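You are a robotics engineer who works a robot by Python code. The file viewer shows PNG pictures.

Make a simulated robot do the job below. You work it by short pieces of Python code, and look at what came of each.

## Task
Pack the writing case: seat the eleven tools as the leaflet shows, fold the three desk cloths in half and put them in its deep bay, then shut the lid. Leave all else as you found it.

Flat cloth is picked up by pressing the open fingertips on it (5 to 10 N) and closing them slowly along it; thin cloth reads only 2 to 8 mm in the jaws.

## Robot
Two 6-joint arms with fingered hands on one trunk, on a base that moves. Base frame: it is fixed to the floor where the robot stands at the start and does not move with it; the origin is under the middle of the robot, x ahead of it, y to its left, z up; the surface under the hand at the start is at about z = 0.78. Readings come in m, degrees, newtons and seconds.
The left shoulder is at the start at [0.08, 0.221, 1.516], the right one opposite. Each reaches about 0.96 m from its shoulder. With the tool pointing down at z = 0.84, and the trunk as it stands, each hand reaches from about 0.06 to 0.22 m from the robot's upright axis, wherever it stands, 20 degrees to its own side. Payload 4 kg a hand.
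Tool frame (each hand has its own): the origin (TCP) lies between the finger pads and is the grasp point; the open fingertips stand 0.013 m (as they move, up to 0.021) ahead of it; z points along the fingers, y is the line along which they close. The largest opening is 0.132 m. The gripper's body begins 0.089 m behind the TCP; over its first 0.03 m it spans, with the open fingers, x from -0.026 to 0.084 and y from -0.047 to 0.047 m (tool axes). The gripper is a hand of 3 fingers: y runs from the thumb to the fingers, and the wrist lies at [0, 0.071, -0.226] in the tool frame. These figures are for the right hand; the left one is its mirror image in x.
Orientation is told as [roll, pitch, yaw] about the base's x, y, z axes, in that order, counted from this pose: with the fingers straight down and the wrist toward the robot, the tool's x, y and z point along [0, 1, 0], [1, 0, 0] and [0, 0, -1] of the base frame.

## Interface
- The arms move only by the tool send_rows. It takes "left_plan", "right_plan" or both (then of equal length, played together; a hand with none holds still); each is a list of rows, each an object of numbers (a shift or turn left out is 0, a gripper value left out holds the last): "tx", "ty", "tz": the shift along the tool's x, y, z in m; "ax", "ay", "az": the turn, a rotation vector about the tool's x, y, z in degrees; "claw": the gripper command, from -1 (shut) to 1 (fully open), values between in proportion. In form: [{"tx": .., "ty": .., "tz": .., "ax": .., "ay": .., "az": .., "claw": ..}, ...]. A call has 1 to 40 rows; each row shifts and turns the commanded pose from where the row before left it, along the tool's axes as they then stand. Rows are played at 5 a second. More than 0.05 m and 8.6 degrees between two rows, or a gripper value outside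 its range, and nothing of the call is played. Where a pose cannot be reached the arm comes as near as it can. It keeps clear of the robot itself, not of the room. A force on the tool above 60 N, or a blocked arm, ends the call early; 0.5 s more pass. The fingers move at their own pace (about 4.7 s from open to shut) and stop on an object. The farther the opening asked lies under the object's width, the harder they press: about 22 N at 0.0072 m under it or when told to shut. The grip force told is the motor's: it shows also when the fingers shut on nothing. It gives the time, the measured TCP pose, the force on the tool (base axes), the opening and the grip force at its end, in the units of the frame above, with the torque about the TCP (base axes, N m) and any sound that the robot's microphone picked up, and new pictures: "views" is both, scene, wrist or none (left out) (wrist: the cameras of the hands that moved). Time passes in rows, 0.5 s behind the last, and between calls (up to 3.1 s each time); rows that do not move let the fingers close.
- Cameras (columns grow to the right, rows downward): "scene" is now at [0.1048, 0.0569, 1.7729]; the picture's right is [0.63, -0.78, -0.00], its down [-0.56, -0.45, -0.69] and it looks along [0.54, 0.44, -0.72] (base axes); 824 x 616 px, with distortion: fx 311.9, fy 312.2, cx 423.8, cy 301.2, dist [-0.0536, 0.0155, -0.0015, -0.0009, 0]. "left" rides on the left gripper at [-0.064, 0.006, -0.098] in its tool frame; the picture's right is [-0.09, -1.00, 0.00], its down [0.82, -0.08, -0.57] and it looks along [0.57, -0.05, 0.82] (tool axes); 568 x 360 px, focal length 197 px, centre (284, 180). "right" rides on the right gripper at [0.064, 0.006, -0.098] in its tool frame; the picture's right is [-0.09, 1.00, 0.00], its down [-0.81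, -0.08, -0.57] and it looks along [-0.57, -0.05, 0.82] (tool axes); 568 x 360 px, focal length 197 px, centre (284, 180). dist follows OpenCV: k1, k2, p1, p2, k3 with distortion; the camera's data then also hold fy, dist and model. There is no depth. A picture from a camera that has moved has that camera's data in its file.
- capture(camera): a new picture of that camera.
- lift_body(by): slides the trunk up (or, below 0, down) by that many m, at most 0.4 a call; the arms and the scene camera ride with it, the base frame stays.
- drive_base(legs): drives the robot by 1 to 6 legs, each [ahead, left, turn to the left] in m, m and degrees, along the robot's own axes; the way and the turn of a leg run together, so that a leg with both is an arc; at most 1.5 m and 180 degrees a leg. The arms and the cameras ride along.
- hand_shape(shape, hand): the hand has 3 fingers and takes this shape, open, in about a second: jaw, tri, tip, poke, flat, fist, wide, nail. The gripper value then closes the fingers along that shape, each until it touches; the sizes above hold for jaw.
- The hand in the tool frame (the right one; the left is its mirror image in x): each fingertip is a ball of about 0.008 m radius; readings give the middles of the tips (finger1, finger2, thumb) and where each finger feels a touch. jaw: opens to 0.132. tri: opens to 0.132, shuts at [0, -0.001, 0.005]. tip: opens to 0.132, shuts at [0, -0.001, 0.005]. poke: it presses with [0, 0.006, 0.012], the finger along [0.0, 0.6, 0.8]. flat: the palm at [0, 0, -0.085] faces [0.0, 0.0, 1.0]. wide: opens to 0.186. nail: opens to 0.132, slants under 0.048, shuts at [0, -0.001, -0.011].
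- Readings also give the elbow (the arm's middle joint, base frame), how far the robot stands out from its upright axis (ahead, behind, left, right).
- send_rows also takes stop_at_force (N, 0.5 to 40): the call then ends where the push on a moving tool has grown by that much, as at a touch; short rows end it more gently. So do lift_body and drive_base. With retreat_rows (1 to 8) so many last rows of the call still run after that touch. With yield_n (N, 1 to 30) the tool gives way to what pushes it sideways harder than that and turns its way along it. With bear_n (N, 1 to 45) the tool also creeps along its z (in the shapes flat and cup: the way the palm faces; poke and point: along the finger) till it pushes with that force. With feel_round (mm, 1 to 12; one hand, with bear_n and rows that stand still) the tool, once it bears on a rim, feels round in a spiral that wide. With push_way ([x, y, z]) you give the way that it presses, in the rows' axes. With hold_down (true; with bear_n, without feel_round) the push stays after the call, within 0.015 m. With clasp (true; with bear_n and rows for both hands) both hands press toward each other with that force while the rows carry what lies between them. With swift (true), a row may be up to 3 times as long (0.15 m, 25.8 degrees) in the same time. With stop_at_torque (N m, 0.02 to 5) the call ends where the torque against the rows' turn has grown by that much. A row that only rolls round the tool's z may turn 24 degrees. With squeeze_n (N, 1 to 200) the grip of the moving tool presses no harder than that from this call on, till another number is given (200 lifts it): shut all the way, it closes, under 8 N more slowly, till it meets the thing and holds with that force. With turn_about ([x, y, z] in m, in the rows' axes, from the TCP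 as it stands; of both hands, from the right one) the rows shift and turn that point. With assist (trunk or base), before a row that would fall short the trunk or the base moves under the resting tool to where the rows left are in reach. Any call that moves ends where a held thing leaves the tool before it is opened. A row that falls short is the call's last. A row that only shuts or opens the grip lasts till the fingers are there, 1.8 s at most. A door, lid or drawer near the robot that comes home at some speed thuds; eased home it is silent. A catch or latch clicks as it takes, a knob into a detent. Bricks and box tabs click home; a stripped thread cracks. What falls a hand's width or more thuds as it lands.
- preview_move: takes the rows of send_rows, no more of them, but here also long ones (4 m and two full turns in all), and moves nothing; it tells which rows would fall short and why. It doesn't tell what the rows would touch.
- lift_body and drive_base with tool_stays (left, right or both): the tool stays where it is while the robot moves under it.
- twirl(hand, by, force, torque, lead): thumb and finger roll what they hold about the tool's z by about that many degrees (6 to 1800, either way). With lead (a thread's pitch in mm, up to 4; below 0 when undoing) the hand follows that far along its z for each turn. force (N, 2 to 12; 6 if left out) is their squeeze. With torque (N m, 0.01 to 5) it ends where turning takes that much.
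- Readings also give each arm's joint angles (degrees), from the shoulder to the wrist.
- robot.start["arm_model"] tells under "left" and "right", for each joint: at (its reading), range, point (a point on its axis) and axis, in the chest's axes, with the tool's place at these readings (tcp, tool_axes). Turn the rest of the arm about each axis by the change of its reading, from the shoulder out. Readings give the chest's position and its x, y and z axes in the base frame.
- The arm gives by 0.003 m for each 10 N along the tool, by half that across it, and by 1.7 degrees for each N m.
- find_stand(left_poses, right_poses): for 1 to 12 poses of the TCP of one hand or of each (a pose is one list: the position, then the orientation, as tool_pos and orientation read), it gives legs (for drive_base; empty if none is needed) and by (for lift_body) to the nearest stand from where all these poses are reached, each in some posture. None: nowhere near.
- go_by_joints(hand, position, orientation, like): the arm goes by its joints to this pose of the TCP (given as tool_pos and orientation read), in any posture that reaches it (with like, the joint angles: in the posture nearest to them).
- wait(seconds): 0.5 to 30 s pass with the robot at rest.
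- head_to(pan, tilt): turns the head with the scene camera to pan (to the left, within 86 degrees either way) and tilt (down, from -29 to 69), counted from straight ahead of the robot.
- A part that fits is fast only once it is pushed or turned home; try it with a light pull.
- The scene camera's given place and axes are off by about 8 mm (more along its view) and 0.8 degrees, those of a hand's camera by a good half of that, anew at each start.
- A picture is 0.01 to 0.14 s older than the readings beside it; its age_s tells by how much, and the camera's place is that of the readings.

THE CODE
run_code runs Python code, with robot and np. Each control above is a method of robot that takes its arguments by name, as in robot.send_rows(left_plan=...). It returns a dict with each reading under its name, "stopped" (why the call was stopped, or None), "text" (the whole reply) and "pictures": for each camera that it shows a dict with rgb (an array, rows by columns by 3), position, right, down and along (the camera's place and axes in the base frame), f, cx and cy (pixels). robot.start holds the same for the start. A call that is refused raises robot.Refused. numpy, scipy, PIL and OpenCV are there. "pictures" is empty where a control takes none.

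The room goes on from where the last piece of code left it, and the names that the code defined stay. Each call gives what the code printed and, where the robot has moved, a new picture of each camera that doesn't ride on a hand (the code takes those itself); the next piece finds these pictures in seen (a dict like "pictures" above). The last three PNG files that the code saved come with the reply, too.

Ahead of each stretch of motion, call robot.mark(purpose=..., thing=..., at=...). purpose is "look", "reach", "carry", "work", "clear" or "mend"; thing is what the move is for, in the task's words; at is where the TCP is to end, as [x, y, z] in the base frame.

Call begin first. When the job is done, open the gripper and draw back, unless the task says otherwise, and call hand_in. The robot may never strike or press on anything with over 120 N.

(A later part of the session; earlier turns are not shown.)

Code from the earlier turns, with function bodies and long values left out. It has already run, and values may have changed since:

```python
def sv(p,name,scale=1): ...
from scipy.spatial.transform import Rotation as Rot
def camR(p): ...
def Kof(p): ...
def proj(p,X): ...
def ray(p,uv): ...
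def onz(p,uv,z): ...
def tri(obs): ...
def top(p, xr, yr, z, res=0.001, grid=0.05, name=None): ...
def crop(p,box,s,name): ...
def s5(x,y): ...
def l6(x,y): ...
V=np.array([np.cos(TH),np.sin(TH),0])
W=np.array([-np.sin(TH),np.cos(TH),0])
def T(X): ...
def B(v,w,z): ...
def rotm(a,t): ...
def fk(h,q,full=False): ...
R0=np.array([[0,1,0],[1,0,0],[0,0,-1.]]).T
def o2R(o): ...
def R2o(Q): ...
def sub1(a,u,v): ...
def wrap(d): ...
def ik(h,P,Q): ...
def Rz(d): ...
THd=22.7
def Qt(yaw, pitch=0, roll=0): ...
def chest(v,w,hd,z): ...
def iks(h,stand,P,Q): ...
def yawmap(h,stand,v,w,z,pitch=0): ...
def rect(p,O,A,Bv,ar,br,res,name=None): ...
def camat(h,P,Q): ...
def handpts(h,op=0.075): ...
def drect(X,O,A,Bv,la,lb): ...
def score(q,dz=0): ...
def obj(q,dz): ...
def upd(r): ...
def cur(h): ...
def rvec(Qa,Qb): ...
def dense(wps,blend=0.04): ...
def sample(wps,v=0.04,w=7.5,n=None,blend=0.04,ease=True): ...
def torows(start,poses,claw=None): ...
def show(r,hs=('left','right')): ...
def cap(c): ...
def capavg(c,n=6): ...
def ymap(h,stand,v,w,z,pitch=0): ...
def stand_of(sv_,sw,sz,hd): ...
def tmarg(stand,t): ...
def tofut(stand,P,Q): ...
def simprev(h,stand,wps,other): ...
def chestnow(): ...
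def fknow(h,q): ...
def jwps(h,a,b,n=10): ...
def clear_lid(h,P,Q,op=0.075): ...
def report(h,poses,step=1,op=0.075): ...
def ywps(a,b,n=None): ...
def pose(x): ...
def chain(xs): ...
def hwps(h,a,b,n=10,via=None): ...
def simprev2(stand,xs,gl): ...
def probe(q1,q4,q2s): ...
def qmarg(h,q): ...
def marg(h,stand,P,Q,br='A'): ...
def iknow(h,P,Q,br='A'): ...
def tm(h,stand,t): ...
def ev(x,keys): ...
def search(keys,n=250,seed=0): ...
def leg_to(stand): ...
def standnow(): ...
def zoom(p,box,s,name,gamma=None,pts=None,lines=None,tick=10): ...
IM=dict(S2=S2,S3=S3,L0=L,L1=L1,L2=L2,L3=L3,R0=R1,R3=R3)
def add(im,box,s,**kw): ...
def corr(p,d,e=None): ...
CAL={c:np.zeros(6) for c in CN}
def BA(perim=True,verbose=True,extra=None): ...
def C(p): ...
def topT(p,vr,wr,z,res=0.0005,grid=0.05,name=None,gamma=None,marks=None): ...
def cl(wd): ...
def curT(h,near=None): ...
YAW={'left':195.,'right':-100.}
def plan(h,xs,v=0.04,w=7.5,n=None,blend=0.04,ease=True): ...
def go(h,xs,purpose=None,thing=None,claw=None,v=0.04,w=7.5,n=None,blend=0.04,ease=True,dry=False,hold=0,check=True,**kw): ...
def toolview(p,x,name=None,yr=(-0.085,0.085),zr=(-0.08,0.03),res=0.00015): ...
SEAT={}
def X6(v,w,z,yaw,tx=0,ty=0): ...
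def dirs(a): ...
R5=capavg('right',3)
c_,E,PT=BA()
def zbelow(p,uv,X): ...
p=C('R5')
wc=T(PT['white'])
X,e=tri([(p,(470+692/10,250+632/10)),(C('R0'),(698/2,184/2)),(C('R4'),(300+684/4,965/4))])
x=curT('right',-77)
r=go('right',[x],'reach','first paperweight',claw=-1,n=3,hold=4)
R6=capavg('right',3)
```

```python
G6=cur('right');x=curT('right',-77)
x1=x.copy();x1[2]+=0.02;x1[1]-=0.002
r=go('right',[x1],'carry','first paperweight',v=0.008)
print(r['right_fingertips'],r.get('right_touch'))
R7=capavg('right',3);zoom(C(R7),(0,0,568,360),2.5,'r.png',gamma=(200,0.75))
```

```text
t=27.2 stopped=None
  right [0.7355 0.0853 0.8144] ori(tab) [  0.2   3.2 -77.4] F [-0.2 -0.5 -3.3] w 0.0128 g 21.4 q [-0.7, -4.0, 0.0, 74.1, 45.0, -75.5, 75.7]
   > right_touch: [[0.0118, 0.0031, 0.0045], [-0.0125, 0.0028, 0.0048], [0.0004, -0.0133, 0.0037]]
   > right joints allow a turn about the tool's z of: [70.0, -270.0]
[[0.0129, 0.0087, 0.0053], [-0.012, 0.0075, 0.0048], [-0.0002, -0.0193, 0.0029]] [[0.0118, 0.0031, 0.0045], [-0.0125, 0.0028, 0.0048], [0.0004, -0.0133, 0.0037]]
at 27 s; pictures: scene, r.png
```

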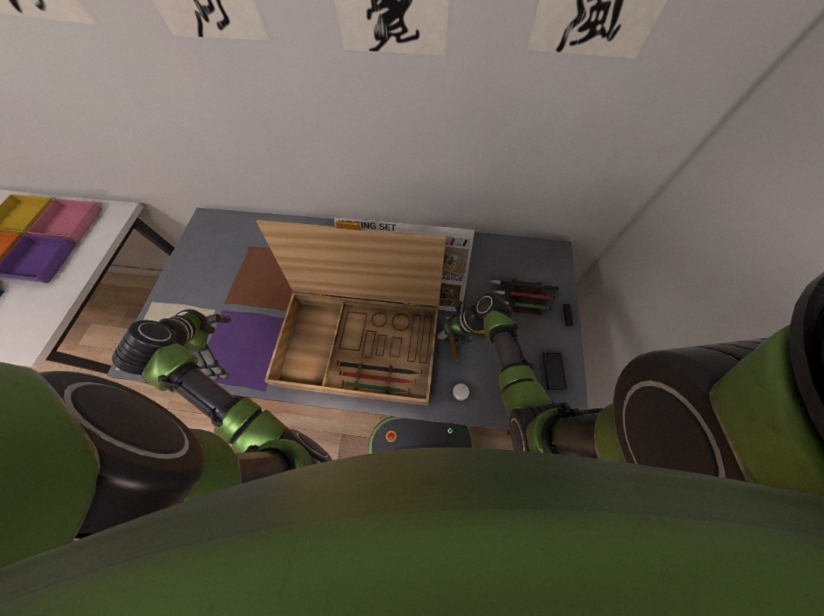

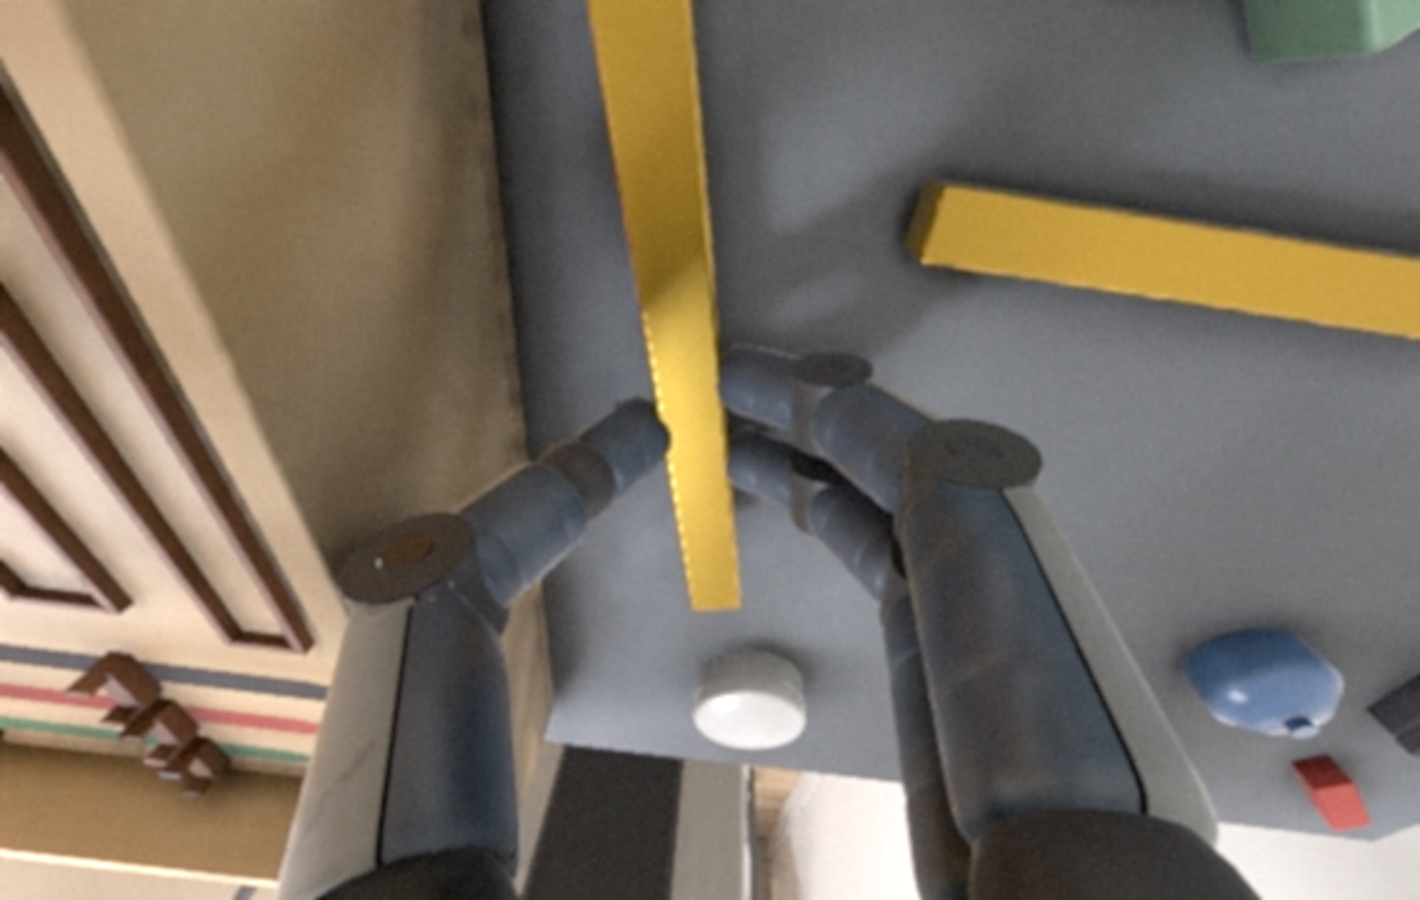

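```python
def objpose(c2,z,ang): return B(c2[0],c2[1],z),Rz(THd+ang)
def inhand(G,O): return G[1].T@(O[0]-G[0]),G[1].T@O[1]
def tcpfor(H,O):
    Q=O[1]@H[1].T;return O[0]-Q@H[0],Q
def toX(PQ,near):
    P,Q=PQ;p,r_,y=Rot.from_matrix(Rz(-THd)@Q@R0.T).as_euler('YXZ',degrees=True)
    return np.r_[P@V,P@W,P[2],near+wrap(y-near),p,r_]
def objnow(h,H):
    P,Q=cur(h);return P+Q@H[0],Q@H[1]
def boxlines(O,l,b,hh):
    c=np.array([(1,1),(1,-1),(-1,-1),(-1,1),(1,1)])*[l/2,b/2]
    t=O[0]+np.c_[c,np.full(5,hh)]@O[1].T;u=O[0]+np.c_[c,np.zeros(5)]@O[1].T
    return [seg(t),seg(u)]+[seg(np.array([t[i],u[i]])) for i in range(4)]
def seg(X,n=12): return np.concatenate([a+(b-a)*np.linspace(0,1,n)[:,None] for a,b in zip(X[:-1],X[1:])])
p=C(R6);q=T(onz(p,np.array([(693,610),(741,607),(586,0),(692,0)])/2.5,0.7925))[:,:2];print(q)
n_=q[:2].mean(0);d=q[2:].mean(0)-n_;ang=np.degrees(np.arctan2(d[1],d[0]));cc=n_+0.075*d/np.linalg.norm(d);print(cc,ang)
H=inhand(G6,objpose(cc,0.7805,ang));print(H[0])
ZF=0.829;ZR=0.832
SEAT['bL'].update(v=0.7243,w=0.2131);SEAT['bR'].update(v=0.7243,w=0.1766)
xt=toX(tcpfor(H,objpose((SEAT['bL']['v'],SEAT['bL']['w']),ZF,0)),-90);print(xt)
x=curT('right',-77)
def up(x,dz): y=np.array(x,float);y[2]+=dz;return y
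a=up(x,0);a[2]=0.895;b=up(xt,0);b[2]=0.895
r=go('right',[a,b,up(xt,0.012)],'carry','first paperweight',v=0.022,blend=0.04)
def seatlines(k,z=None,t=0.0013):
    s=SEAT[k];z=z or ZR
    if 'd' in s: a=np.linspace(0,2*np.pi,60);return [np.array([B(s['v']+rr*np.cos(u),s['w']+rr*np.sin(u),z) for u in a]) for rr in (s['d']/2-t,s['d']/2+t)]
    return [boxlines(objpose((s['v'],s['w']),z,0),s['l']+e,s['b']+e,0)[0] for e in (-2*t,2*t)]
SEAT['wh']=dict(v=0.7725,w=0.2632,d=0.056);SEAT['bl']=dict(v=0.7725,w=0.3345,d=0.0475)
R8=capavg('right',3);L8=capavg('left',3)
zoom(C(R8),(0,0,568,360),2.5,'r.png',gamma=(200,0.75),lines=sum([seatlines(k) for k in SEAT],[])+boxlines(objnow('right',H),.15,.016,.012)[:1])
zoom(C(L8),(200,200,400,360),5,'l.png')
```

```text
[[0.6641 0.085 ]
 [0.6688 0.07  ]
 [0.8092 0.1173]
 [0.8111 0.1009]]
[0.73969983 0.09360783] 12.402094064991516
[ 0.0059077  -0.00528129  0.01473826]
[  0.71833621   0.20701045   0.8434     -89.81805392  -0.28971995   3.1009767 ]
t=30.0 stopped=None
  right [0.7183 0.2077 0.8545] ori(tab) [  0.2   2.9 -90.1] F [-0.2 -0.  -2.8] w 0.0125 g 21.9 q [-22.7, -4.1, 0.0, 81.5, 41.7, -57.3, 107.5]
   > right_touch: [[0.0128, 0.0023, 0.0044], [-0.0119, 0.0027, 0.0054], [-0.0006, -0.0128, 0.003]]
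   > right joints allow a turn about the tool's z of: [40.0, -300.0]
at 30 s; pictures: scene, r.png, l.png
```

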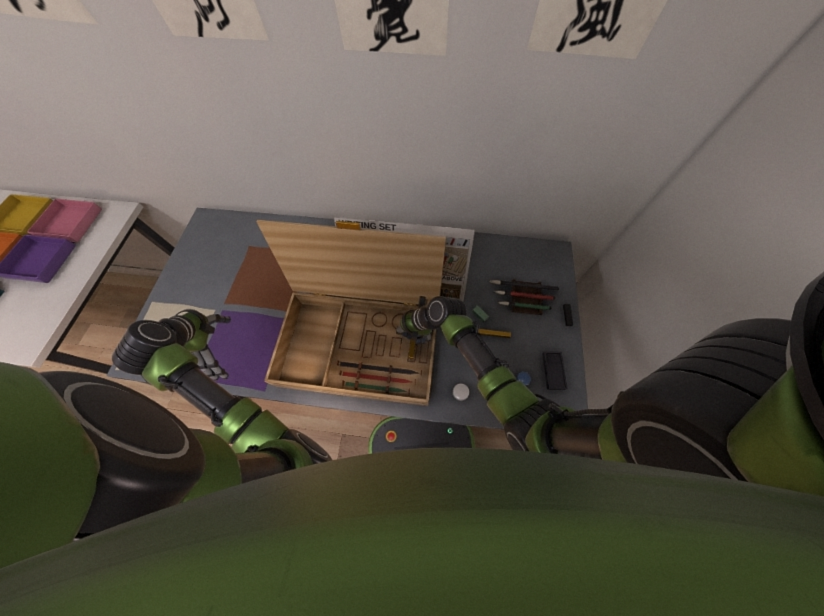

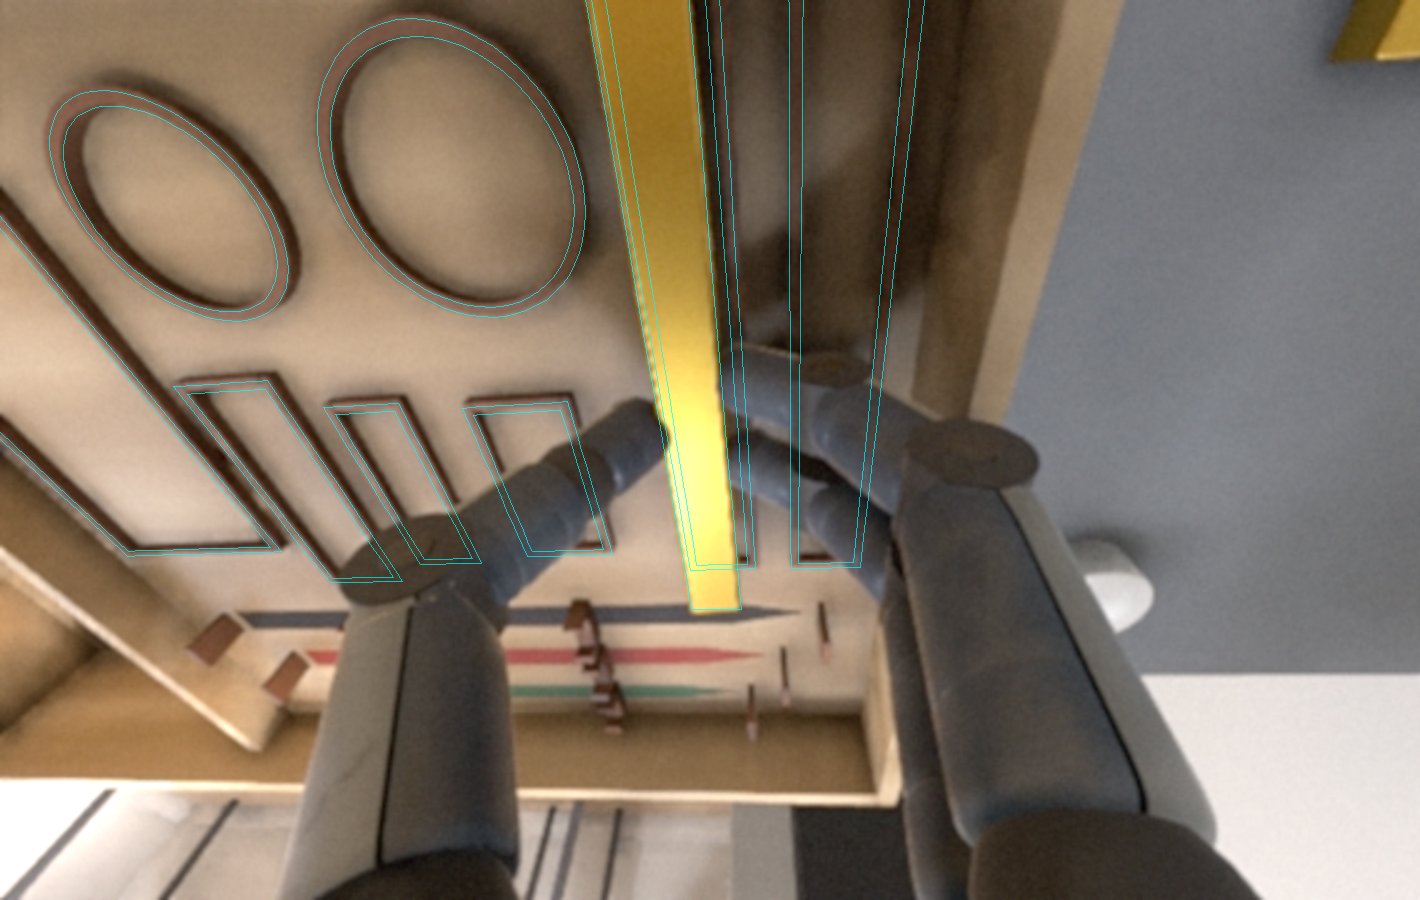

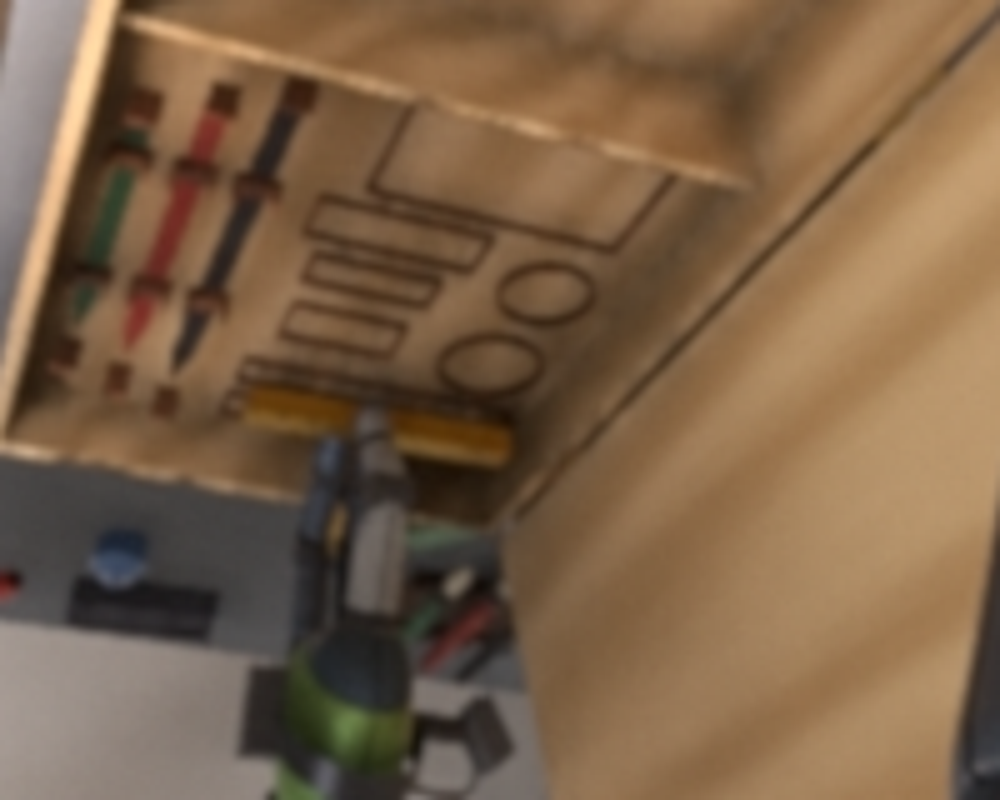

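```python
H=inhand(G6,objpose(cc+0.0014*dirs(ang)[0],0.7805,ang))
O=objnow('right',H);print(T(O[0]),R2o(Rz(-THd)@O[1]@R0))
L8=capavg('left',12);S8=capavg('scene',10)
pl_=corr(L8,CAL['left'],E['L3']);ps_=corr(S8,CAL['scene'],E['S3'])
zoom(pl_,(235,255,315,305),16,'l.png',gamma=(200,0.7),lines=boxlines(O,.15,.016,.012)+[seatlines(k,0.8305,0)[0] for k in('bL','bR','gn','wh')])
zoom(ps_,(385,320,440,375),16,'s.png',gamma=(160,0.8),lines=boxlines(O,.15,.016,.012)[:1]+[seatlines(k,0.8305,0)[0] for k in('bR','gn','rd')])
topT(C(R8),(0.63,0.80),(0.15,0.31),ZR,0.00017,0.01,'r.png',gamma=(200,0.7),marks=[T(a) for k in('bL','bR','gn','wh') for a in seatlines(k)])
```

```text
[0.7257 0.2137 0.8401] [-0.20033936  0.09918054 -0.29284573]
at 30 s; pictures: l.png, s.png, r.png
```

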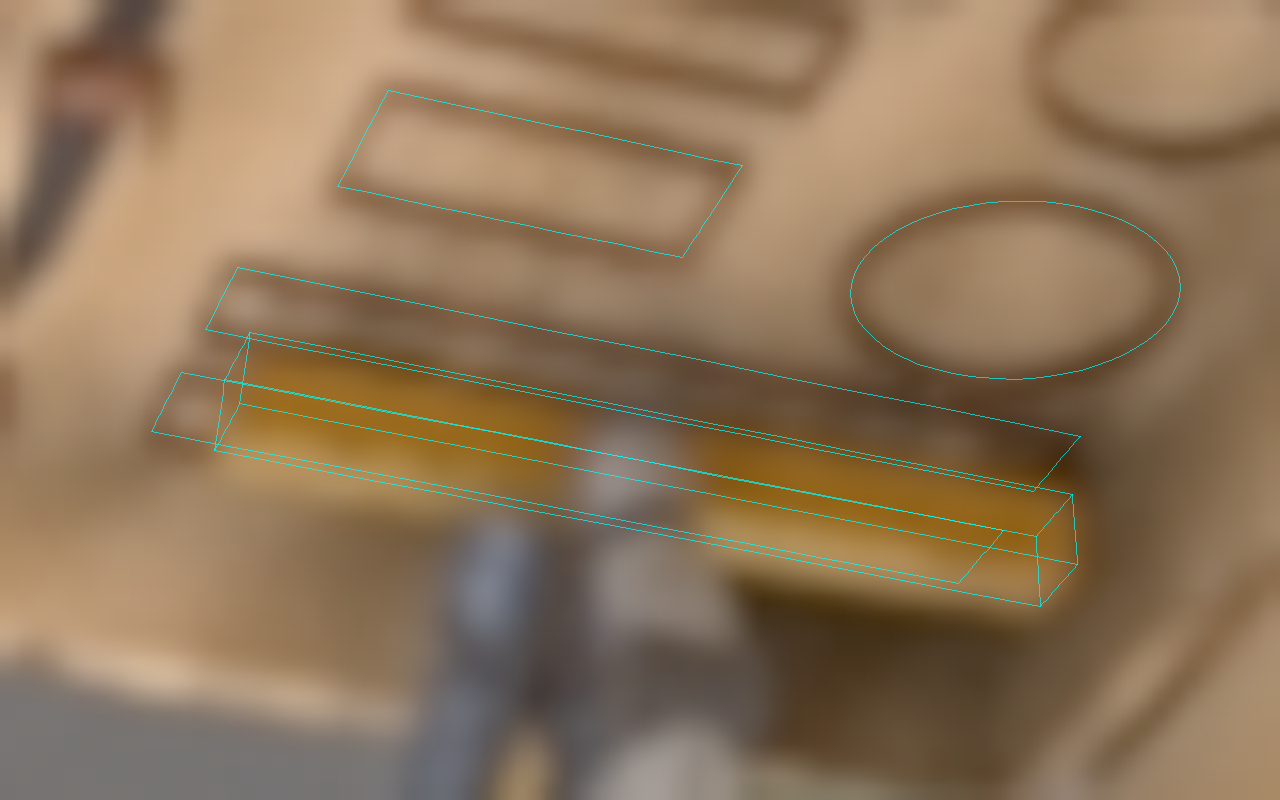

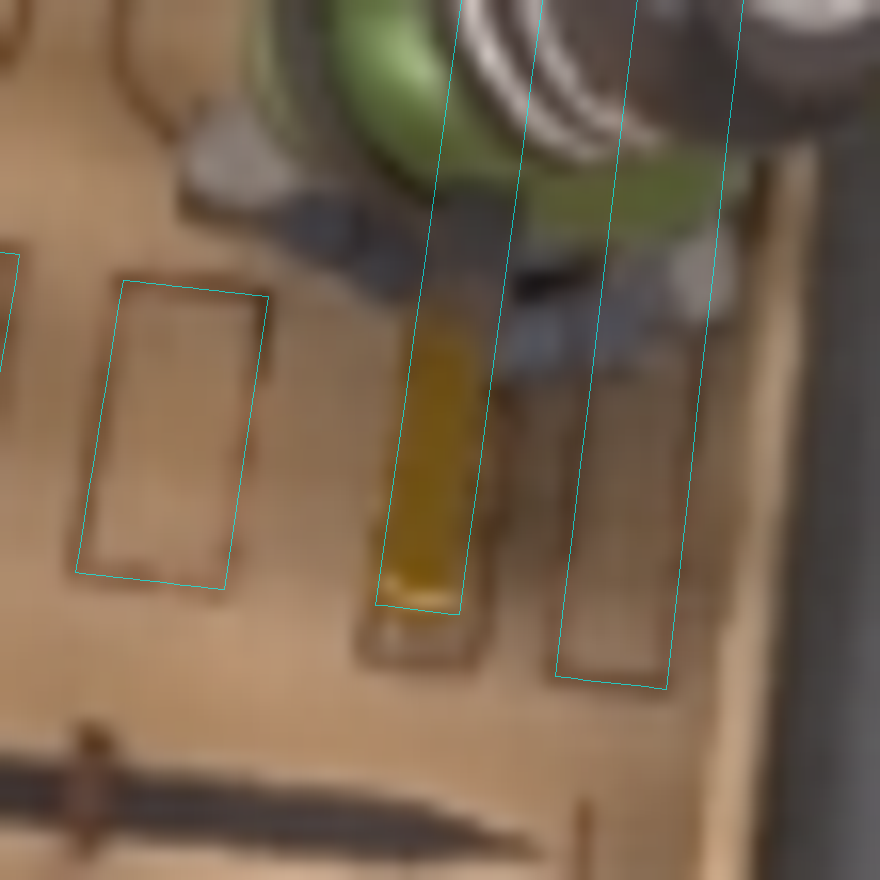

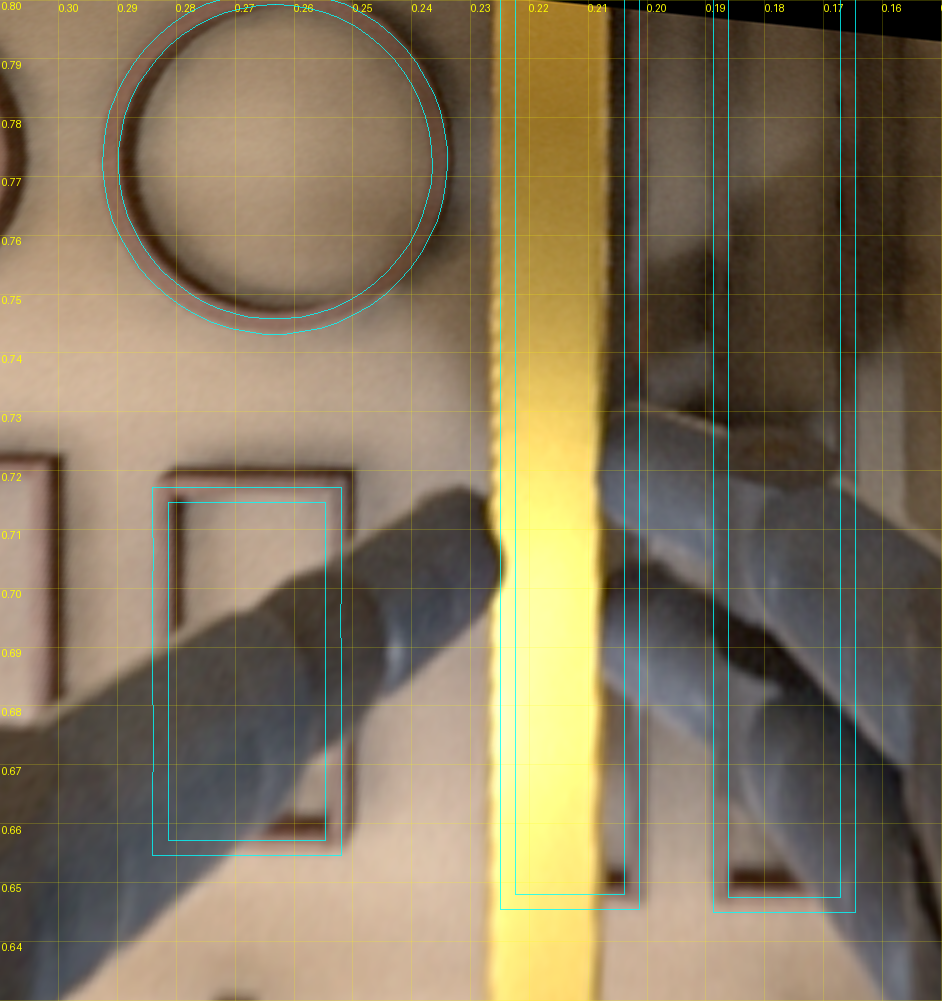

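```python
def lower(h,H,c2,ang,zb,thing,f=3.5,mid=0.005,v=0.002):
    near=YAW[h]
    xa=toX(tcpfor(H,objpose(c2,zb+mid,ang)),near);xb=toX(tcpfor(H,objpose(c2,zb-0.002,ang)),near)
    ps=sample([cur(h),pose(xa)],v=0.004,w=1,ease=False)+sample([pose(xa),pose(xb)],v=v,ease=False)
    robot.mark(purpose='carry',thing=thing,at=[float(x) for x in ps[-1][0]])
    r=upd(robot.send_rows(**{h+'_plan':torows(cur(h),ps)},stop_at_force=f));show(r,(h,))
    O=objnow(h,H);print(len(ps),'rows; object',T(O[0]),R2o(Rz(-THd)@O[1]@R0).round(2));return r
def look(h='right',H=None,dims=None,keys=None,name='r.png',n=3):
    p=capavg(h,n);ln=sum([seatlines(k) for k in (keys if keys is not None else SEAT)],[])
    if H is not None: ln+=boxlines(objnow(h,H),*dims)[:1]
    zoom(C(p),(0,0,568,360),2.5,name,gamma=(200,0.75),lines=ln);return p
r=lower('right',H,(0.7247,0.2131),0,ZF,'first paperweight')
R9=look('right',H,(.15,.016,.012),['bL','bR'])
```

```text
t=31.7 stopped=stopped in row 6 (right hand): the force on the tool changed by as much as was asked; the commanded pose now lies on the row's line, as far along as the tool got
  right [0.7176 0.2065 0.8463] ori(tab) [  0.5   2.9 -89.6] F [-0.   0.2 -1.8] w 0.013 g 22.1 q [-22.7, -4.0, 0.0, 79.9, 42.3, -56.4, 105.7]
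   > right_touch: [[0.0122, 0.002, 0.0053], [-0.0119, 0.0028, 0.0052], [-0.0002, -0.0137, 0.003]]
   > right joints allow a turn about the tool's z of: [40.0, -300.0]
   > stopped in row 6 (right hand): the force on the tool changed by as much as was asked; the commanded pose now lies on the row's line, as far along as the tool got
6 rows; object [0.725  0.2125 0.8319] [-0.2  -0.2   0.19]
at 32 s; pictures: scene, r.png
```

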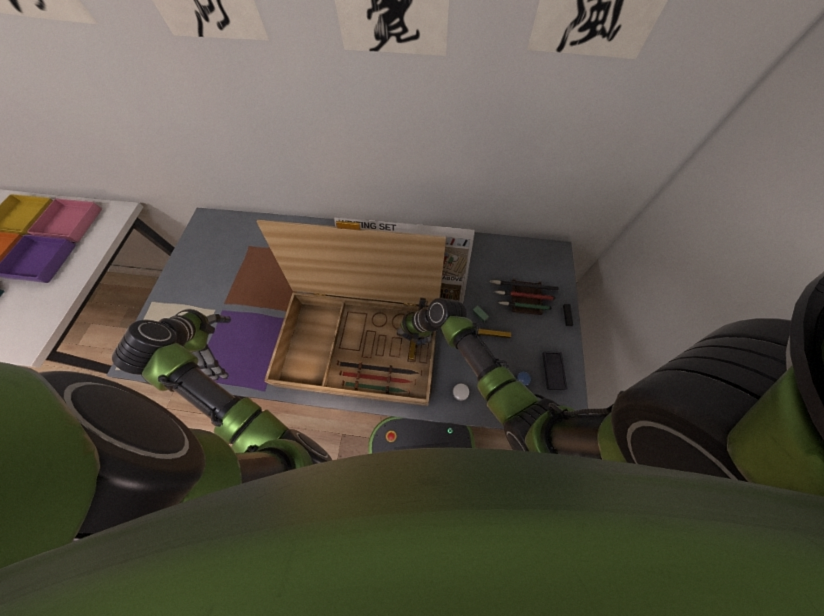

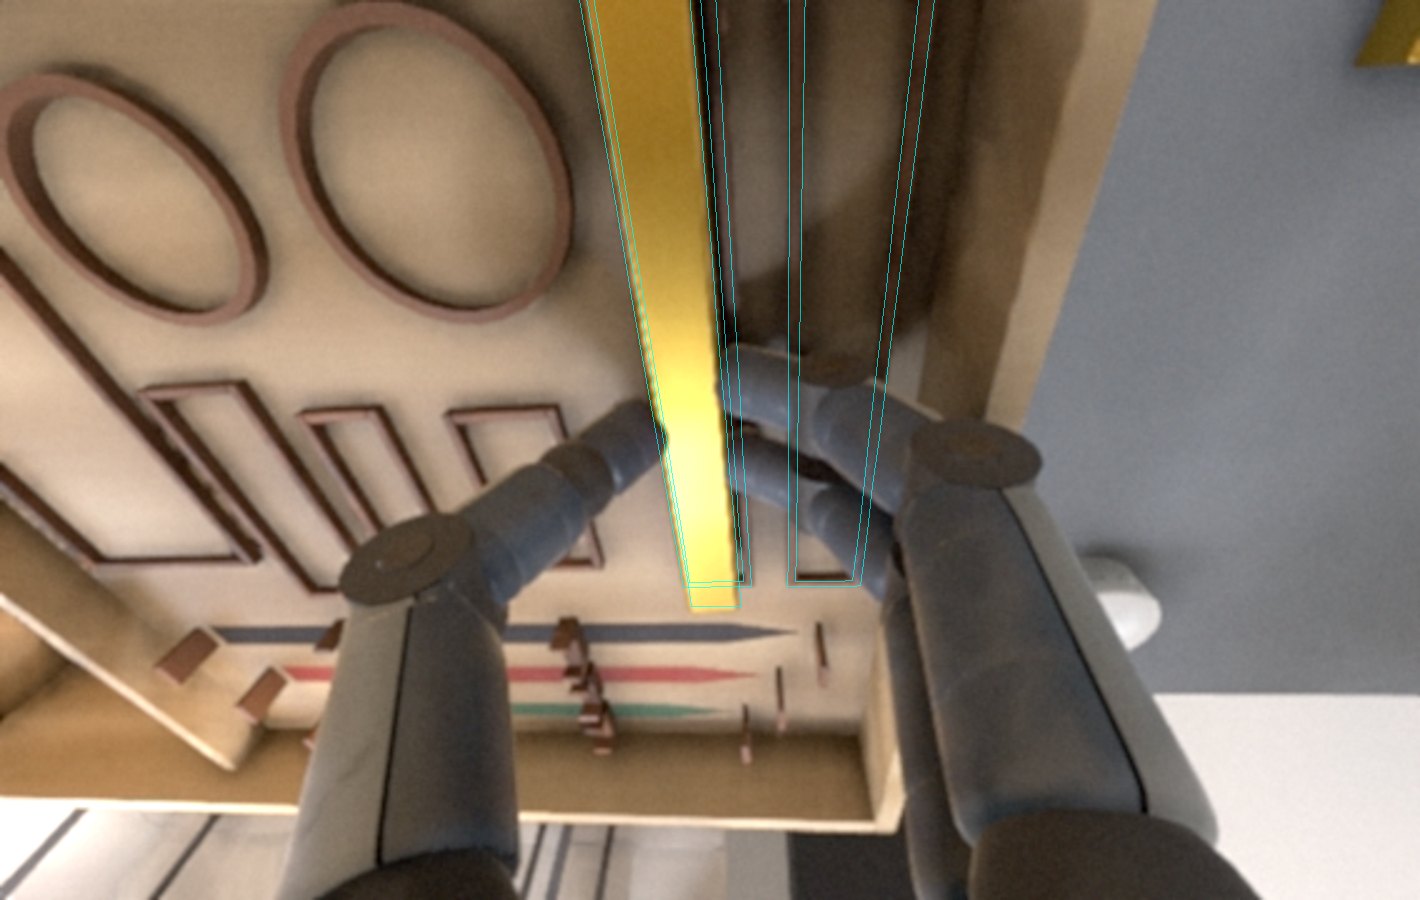

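```python
def grip(h,wd,purpose,thing,n=4,**kw):
    robot.mark(purpose=purpose,thing=thing,at=[float(x) for x in cur(h)[0]])
    r=upd(robot.send_rows(**{h+'_plan':[dict(claw=(cl(wd) if wd>0 else -1.))]*n},**kw));show(r,(h,));print(r[h+'_fingertips']);return r
r=grip('right',0.028,'clear','first paperweight',n=2)
R10=capavg('right',3)
Ob=objpose((0.7245,0.2131),ZF,0)
zoom(C(R10),(0,0,568,360),2.5,'r.png',gamma=(200,0.75),lines=boxlines(Ob,.15,.016,.012)[:1])
L10=capavg('left',10)
zoom(corr(L10,CAL['left'],E['L3']),(235,255,315,305),16,'l.png',gamma=(200,0.7),lines=boxlines(Ob,.15,.016,.0125)[:1])
```

```text
t=33.5 stopped=None
  right [0.7174 0.2074 0.8476] ori(tab) [  0.6   3.  -89.6] F [-0.   1.   2.6] w 0.0284 g 0.0 q [-22.8, -4.0, 0.0, 80.1, 42.2, -56.3, 105.9]
   > left_mean force: [-0.4, 0.5, 0.57]
   > right_mean force: [-0.12, 0.33, 0.41]
   > right_touch: [[0.0081, 0.0212, 0.0151], [-0.0153, 0.021, 0.0139], -]
   > right joints allow a turn about the tool's z of: [40.0, -300.0]
[[0.0122, 0.0222, 0.0055], [-0.0115, 0.0208, 0.0054], [0.0002, -0.0235, 0.0044]]
at 33 s; pictures: scene, r.png, l.png
```

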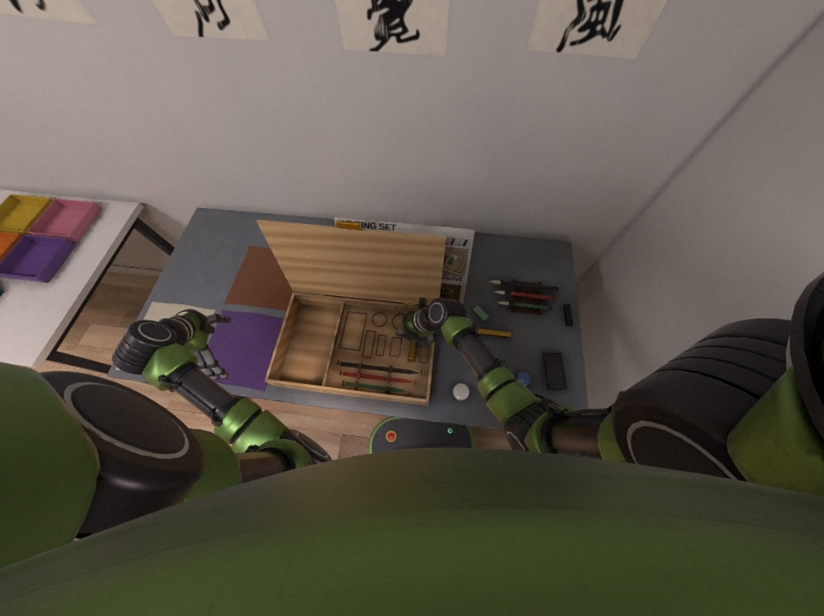

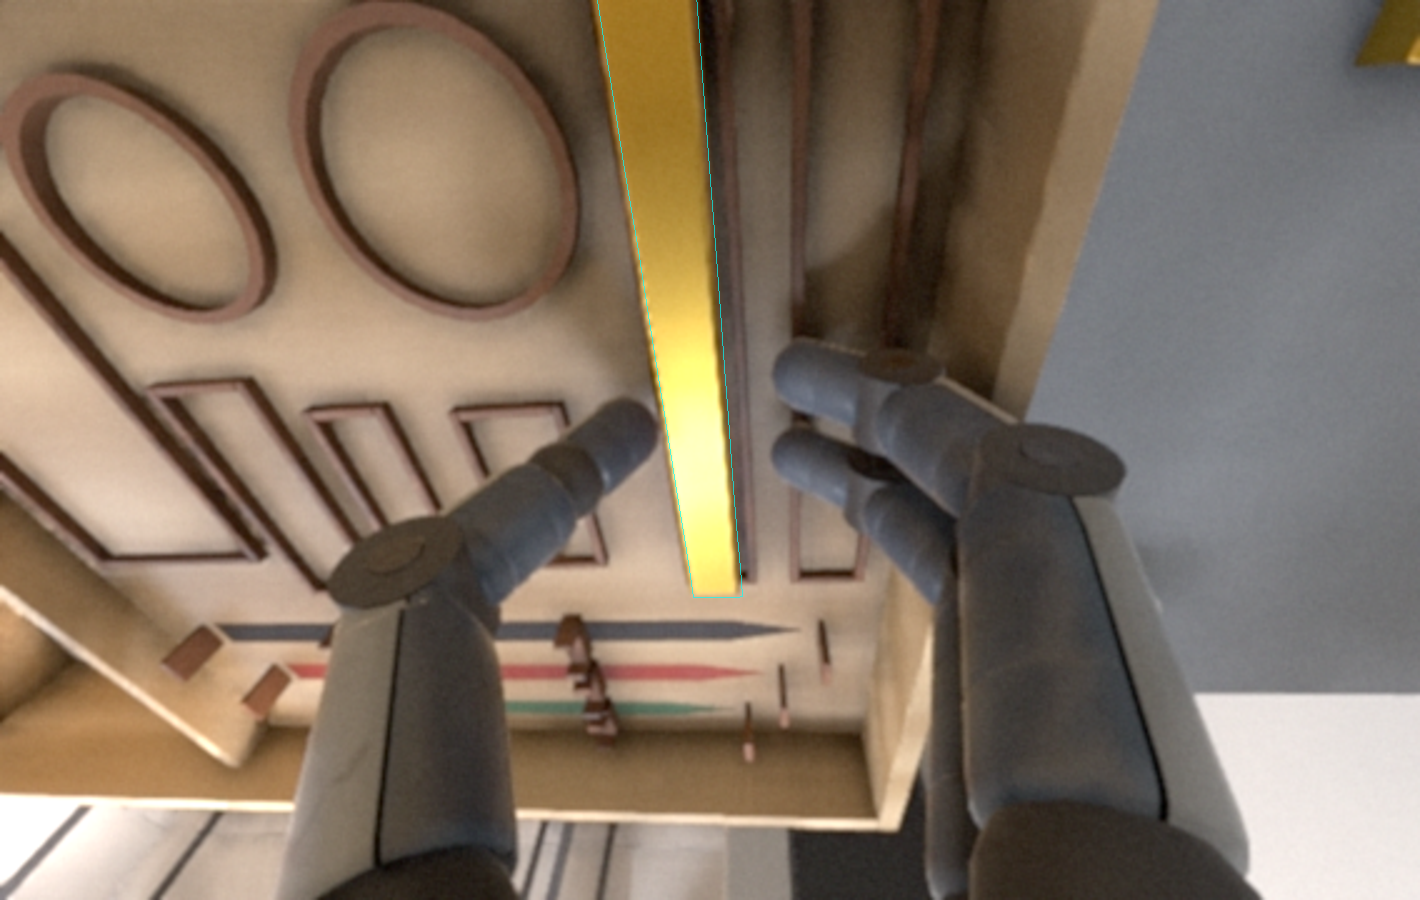

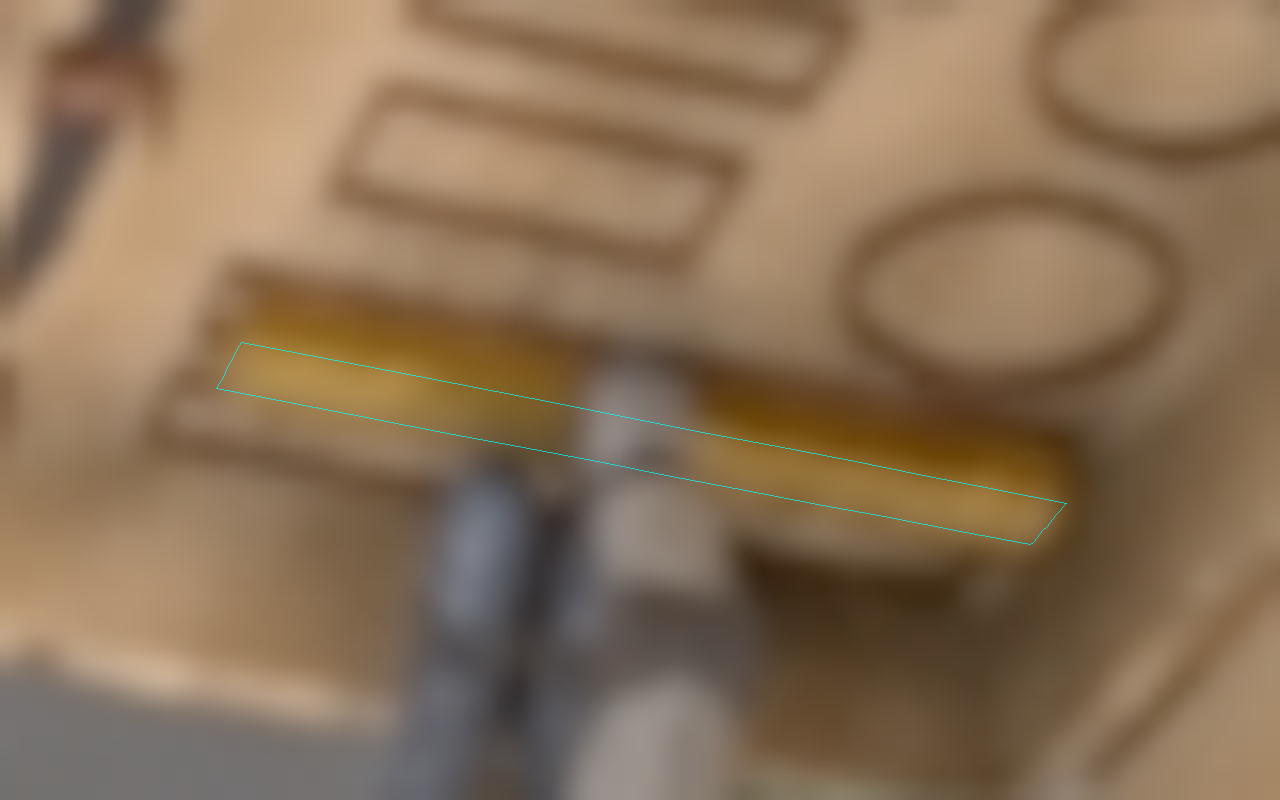

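```python
x=curT('right',-90);a=x.copy();a[2]=0.897
b1=np.array([T(PT['b1'+k]) for k in('FL','FR','NR','NL')]);b1c=b1[:,:2].mean(0);d=b1[[0,3]].mean(0)-b1[[1,2]].mean(0);b1a=np.degrees(np.arctan2(d[1],d[0]));print(b1c,b1a,np.hypot(*d[:2]))
# thumb and finger1 on the bar's line: tool y turned by 4.1 deg
yw=b1a-4.1;ty_,tx_=dirs(yw);print('finger1 line',np.degrees(np.arctan2(*(0.166*ty_+0.012*tx_)[::-1])))
g=b1c-0.006*tx_
xs=[a,(0.725,0.10,0.897,-55,-5),(0.75,0.03,0.885,5,-12),(*g,0.86,yw)]
ps=go('right',xs,dry=True,v=0.03)
```

```text
[ 0.7828   -0.029725] 89.77210947017916 0.15085119323359691
finger1 line 89.80678084391559
0 [0.717 0.207 0.861] [  1.   3. -90.] m45 [-23.  -4.  83.  41. -58. 109.] [0.051 0.846 0.065]
2 [0.719 0.189 0.897] [  2.   2. -84.] m47 [-21.  -6.  91.  40. -68. 106.] [0.059 0.882 0.049]
4 [0.722 0.144 0.897] [  3.  -0. -69.] m34 [-14.  -7.  93.  40. -81.  89.] [0.062 0.882 0.013]
6 [0.725 0.101 0.897] [  4.  -3. -55.] m22 [ -8.  -8.  93.  37. -93.  73.] [ 0.07   0.882 -0.017]
8 [0.731 0.082 0.894] [  4.  -5. -40.] m14 [  -7.   -6.   92.   32. -101.   59.] [ 0.078  0.878 -0.022]
10 [0.737 0.066 0.891] [  4.  -8. -26.] m8 [  -6.   -5.   91.   25. -107.   44.] [ 0.088  0.874 -0.025]
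12 [0.743 0.048 0.888] [  2. -10. -11.] m4 [  -5.   -4.   90.   16. -111.   30.] [ 0.101  0.87  -0.024]
14 [0.75  0.032 0.885] [ -1. -12.   4.] m2 [  -5.   -4.   89.    6. -113.   14.] [ 0.102  0.867 -0.024]
16 [0.756 0.02  0.881] [ -3. -10.  19.] m1 [  -5.   -2.   86.   -3. -114.   -1.] [ 0.09   0.863 -0.022]
18 [0.763 0.009 0.876] [-4. -7. 33.] m1 [  -6.   -1.   83.  -13. -114.  -16.] [ 0.08   0.86  -0.037]
20 [ 0.77  -0.002  0.872] [-4. -4. 48.] m4 [  -6.    1.   81.  -21. -111.  -31.] [ 0.074  0.856 -0.052]
22 [ 0.777 -0.012  0.867] [-3. -2. 62.] m9 [  -5.    1.   79.  -29. -106.  -45.] [ 0.073  0.853 -0.065]
24 [ 0.784 -0.023  0.863] [-1. -1. 77.] m16 [ -5.   1.  78. -34. -99. -59.] [ 0.076  0.849 -0.078]
26 [ 0.789 -0.03   0.86 ] [ 0.  0. 86.] m21 [ -4.   1.  78. -37. -94. -67.] [ 0.08   0.846 -0.085]
27 every row is in reach
right fingertips at the last pose, as now bent (base frame): [[0.721, 0.293, 0.853], [0.745, 0.3, 0.853], [0.747, 0.254, 0.854]]
at 33 s; pictures: scene
```

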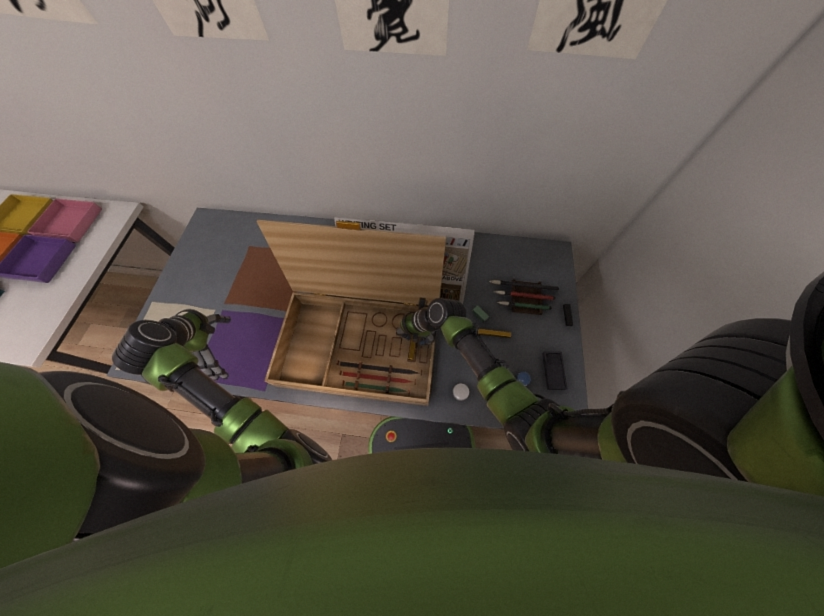

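```python
xs=[a,(0.725,0.10,0.897,-55,-7),(0.75,0.03,0.885,5,-16),(0.77,0.0,0.872,45,-9),(*g,0.85,yw)]
r=go('right',xs,'reach','second paperweight',v=0.03,claw=lambda i,n: None if i<3 else 1.0)
r=upd(robot.hand_shape(shape='wide',hand='right'));show(r,('right',));print(r['right_fingertips'])
R11=capavg('right',4);IM['R11']=R11;S11=capavg('scene',8)
zoom(C(R11),(0,0,568,360),2.5,'r.png',gamma=(200,0.75),pts=np.array([X for k,X in PT.items()]))
zoom(corr(S11,CAL['scene'],E['S3']),(385,300,445,375),12,'s.png',gamma=(160,0.8))
```

```text
t=39.3 stopped=None
  right [ 0.7887 -0.0313  0.8477] ori(tab) [ 0.1  0.  85.4] F [-0.6 -0.1 -0.1] w 0.1317 g 0.1 q [-4.6, 1.3, 0.0, 75.1, -36.9, -92.5, -65.4]
   > right joints allow a turn about the tool's z of: [250.0, -90.0]
t=40.2 stopped=None
  right [ 0.7886 -0.0309  0.8482] ori(tab) [ 0.   0.1 85.4] F [-1.  -0.1 -0.3] w 0.1844 g 0.0 q [-4.8, 1.2, 0.0, 75.3, -37.0, -92.6, -65.2]
[[0.0124, 0.1003, -0.0119], [-0.0119, 0.1009, -0.0119], [-0.0006, -0.1024, -0.0136]]
at 40 s; pictures: scene, r.png, s.png
```

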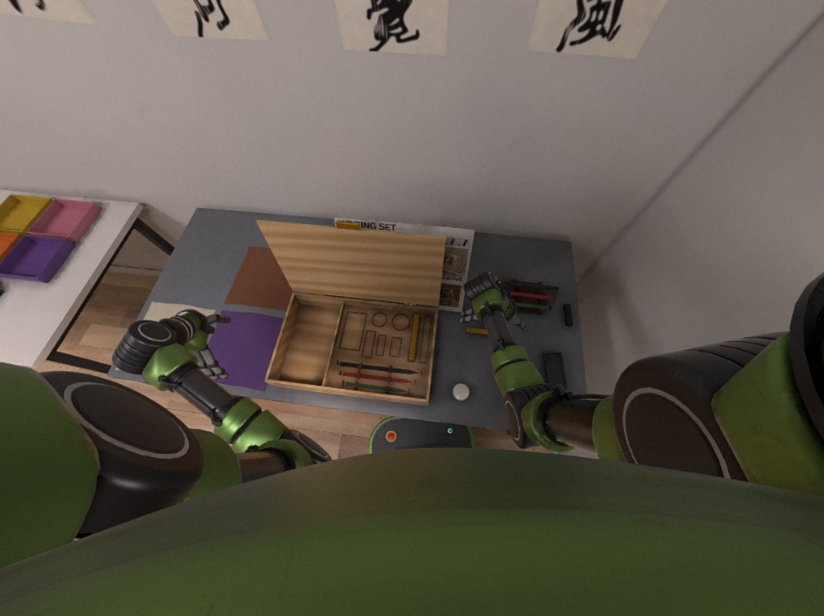

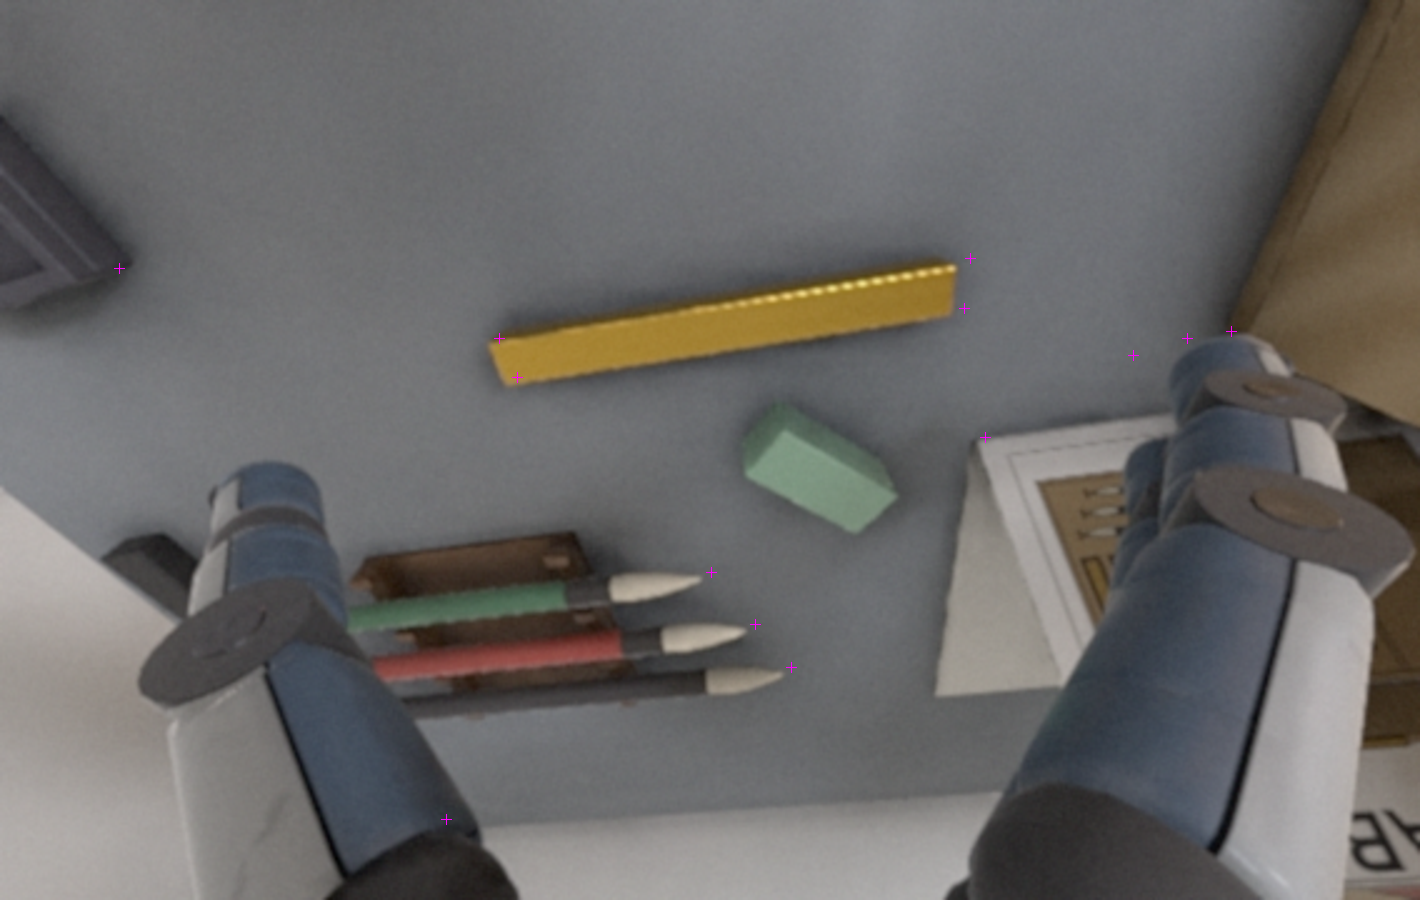

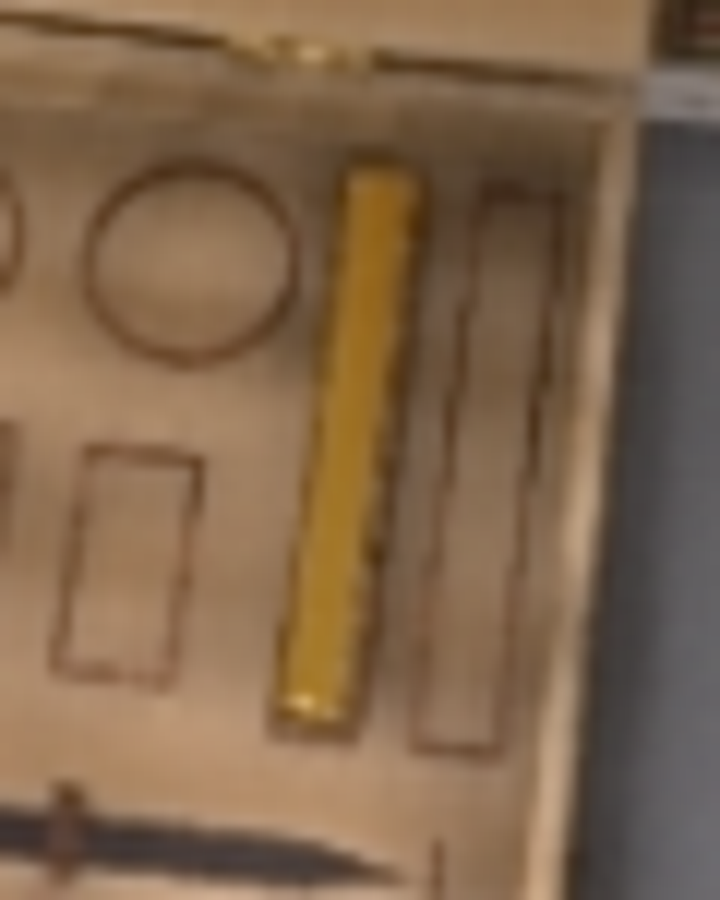

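```python
zoom(R11,(180,90,410,300),6,'r.png',gamma=(200,0.75))
zoom(R11,(0,30,200,350),4,'l.png',gamma=(200,0.6))
```

```text
at 40 s; pictures: r.png, l.png
```

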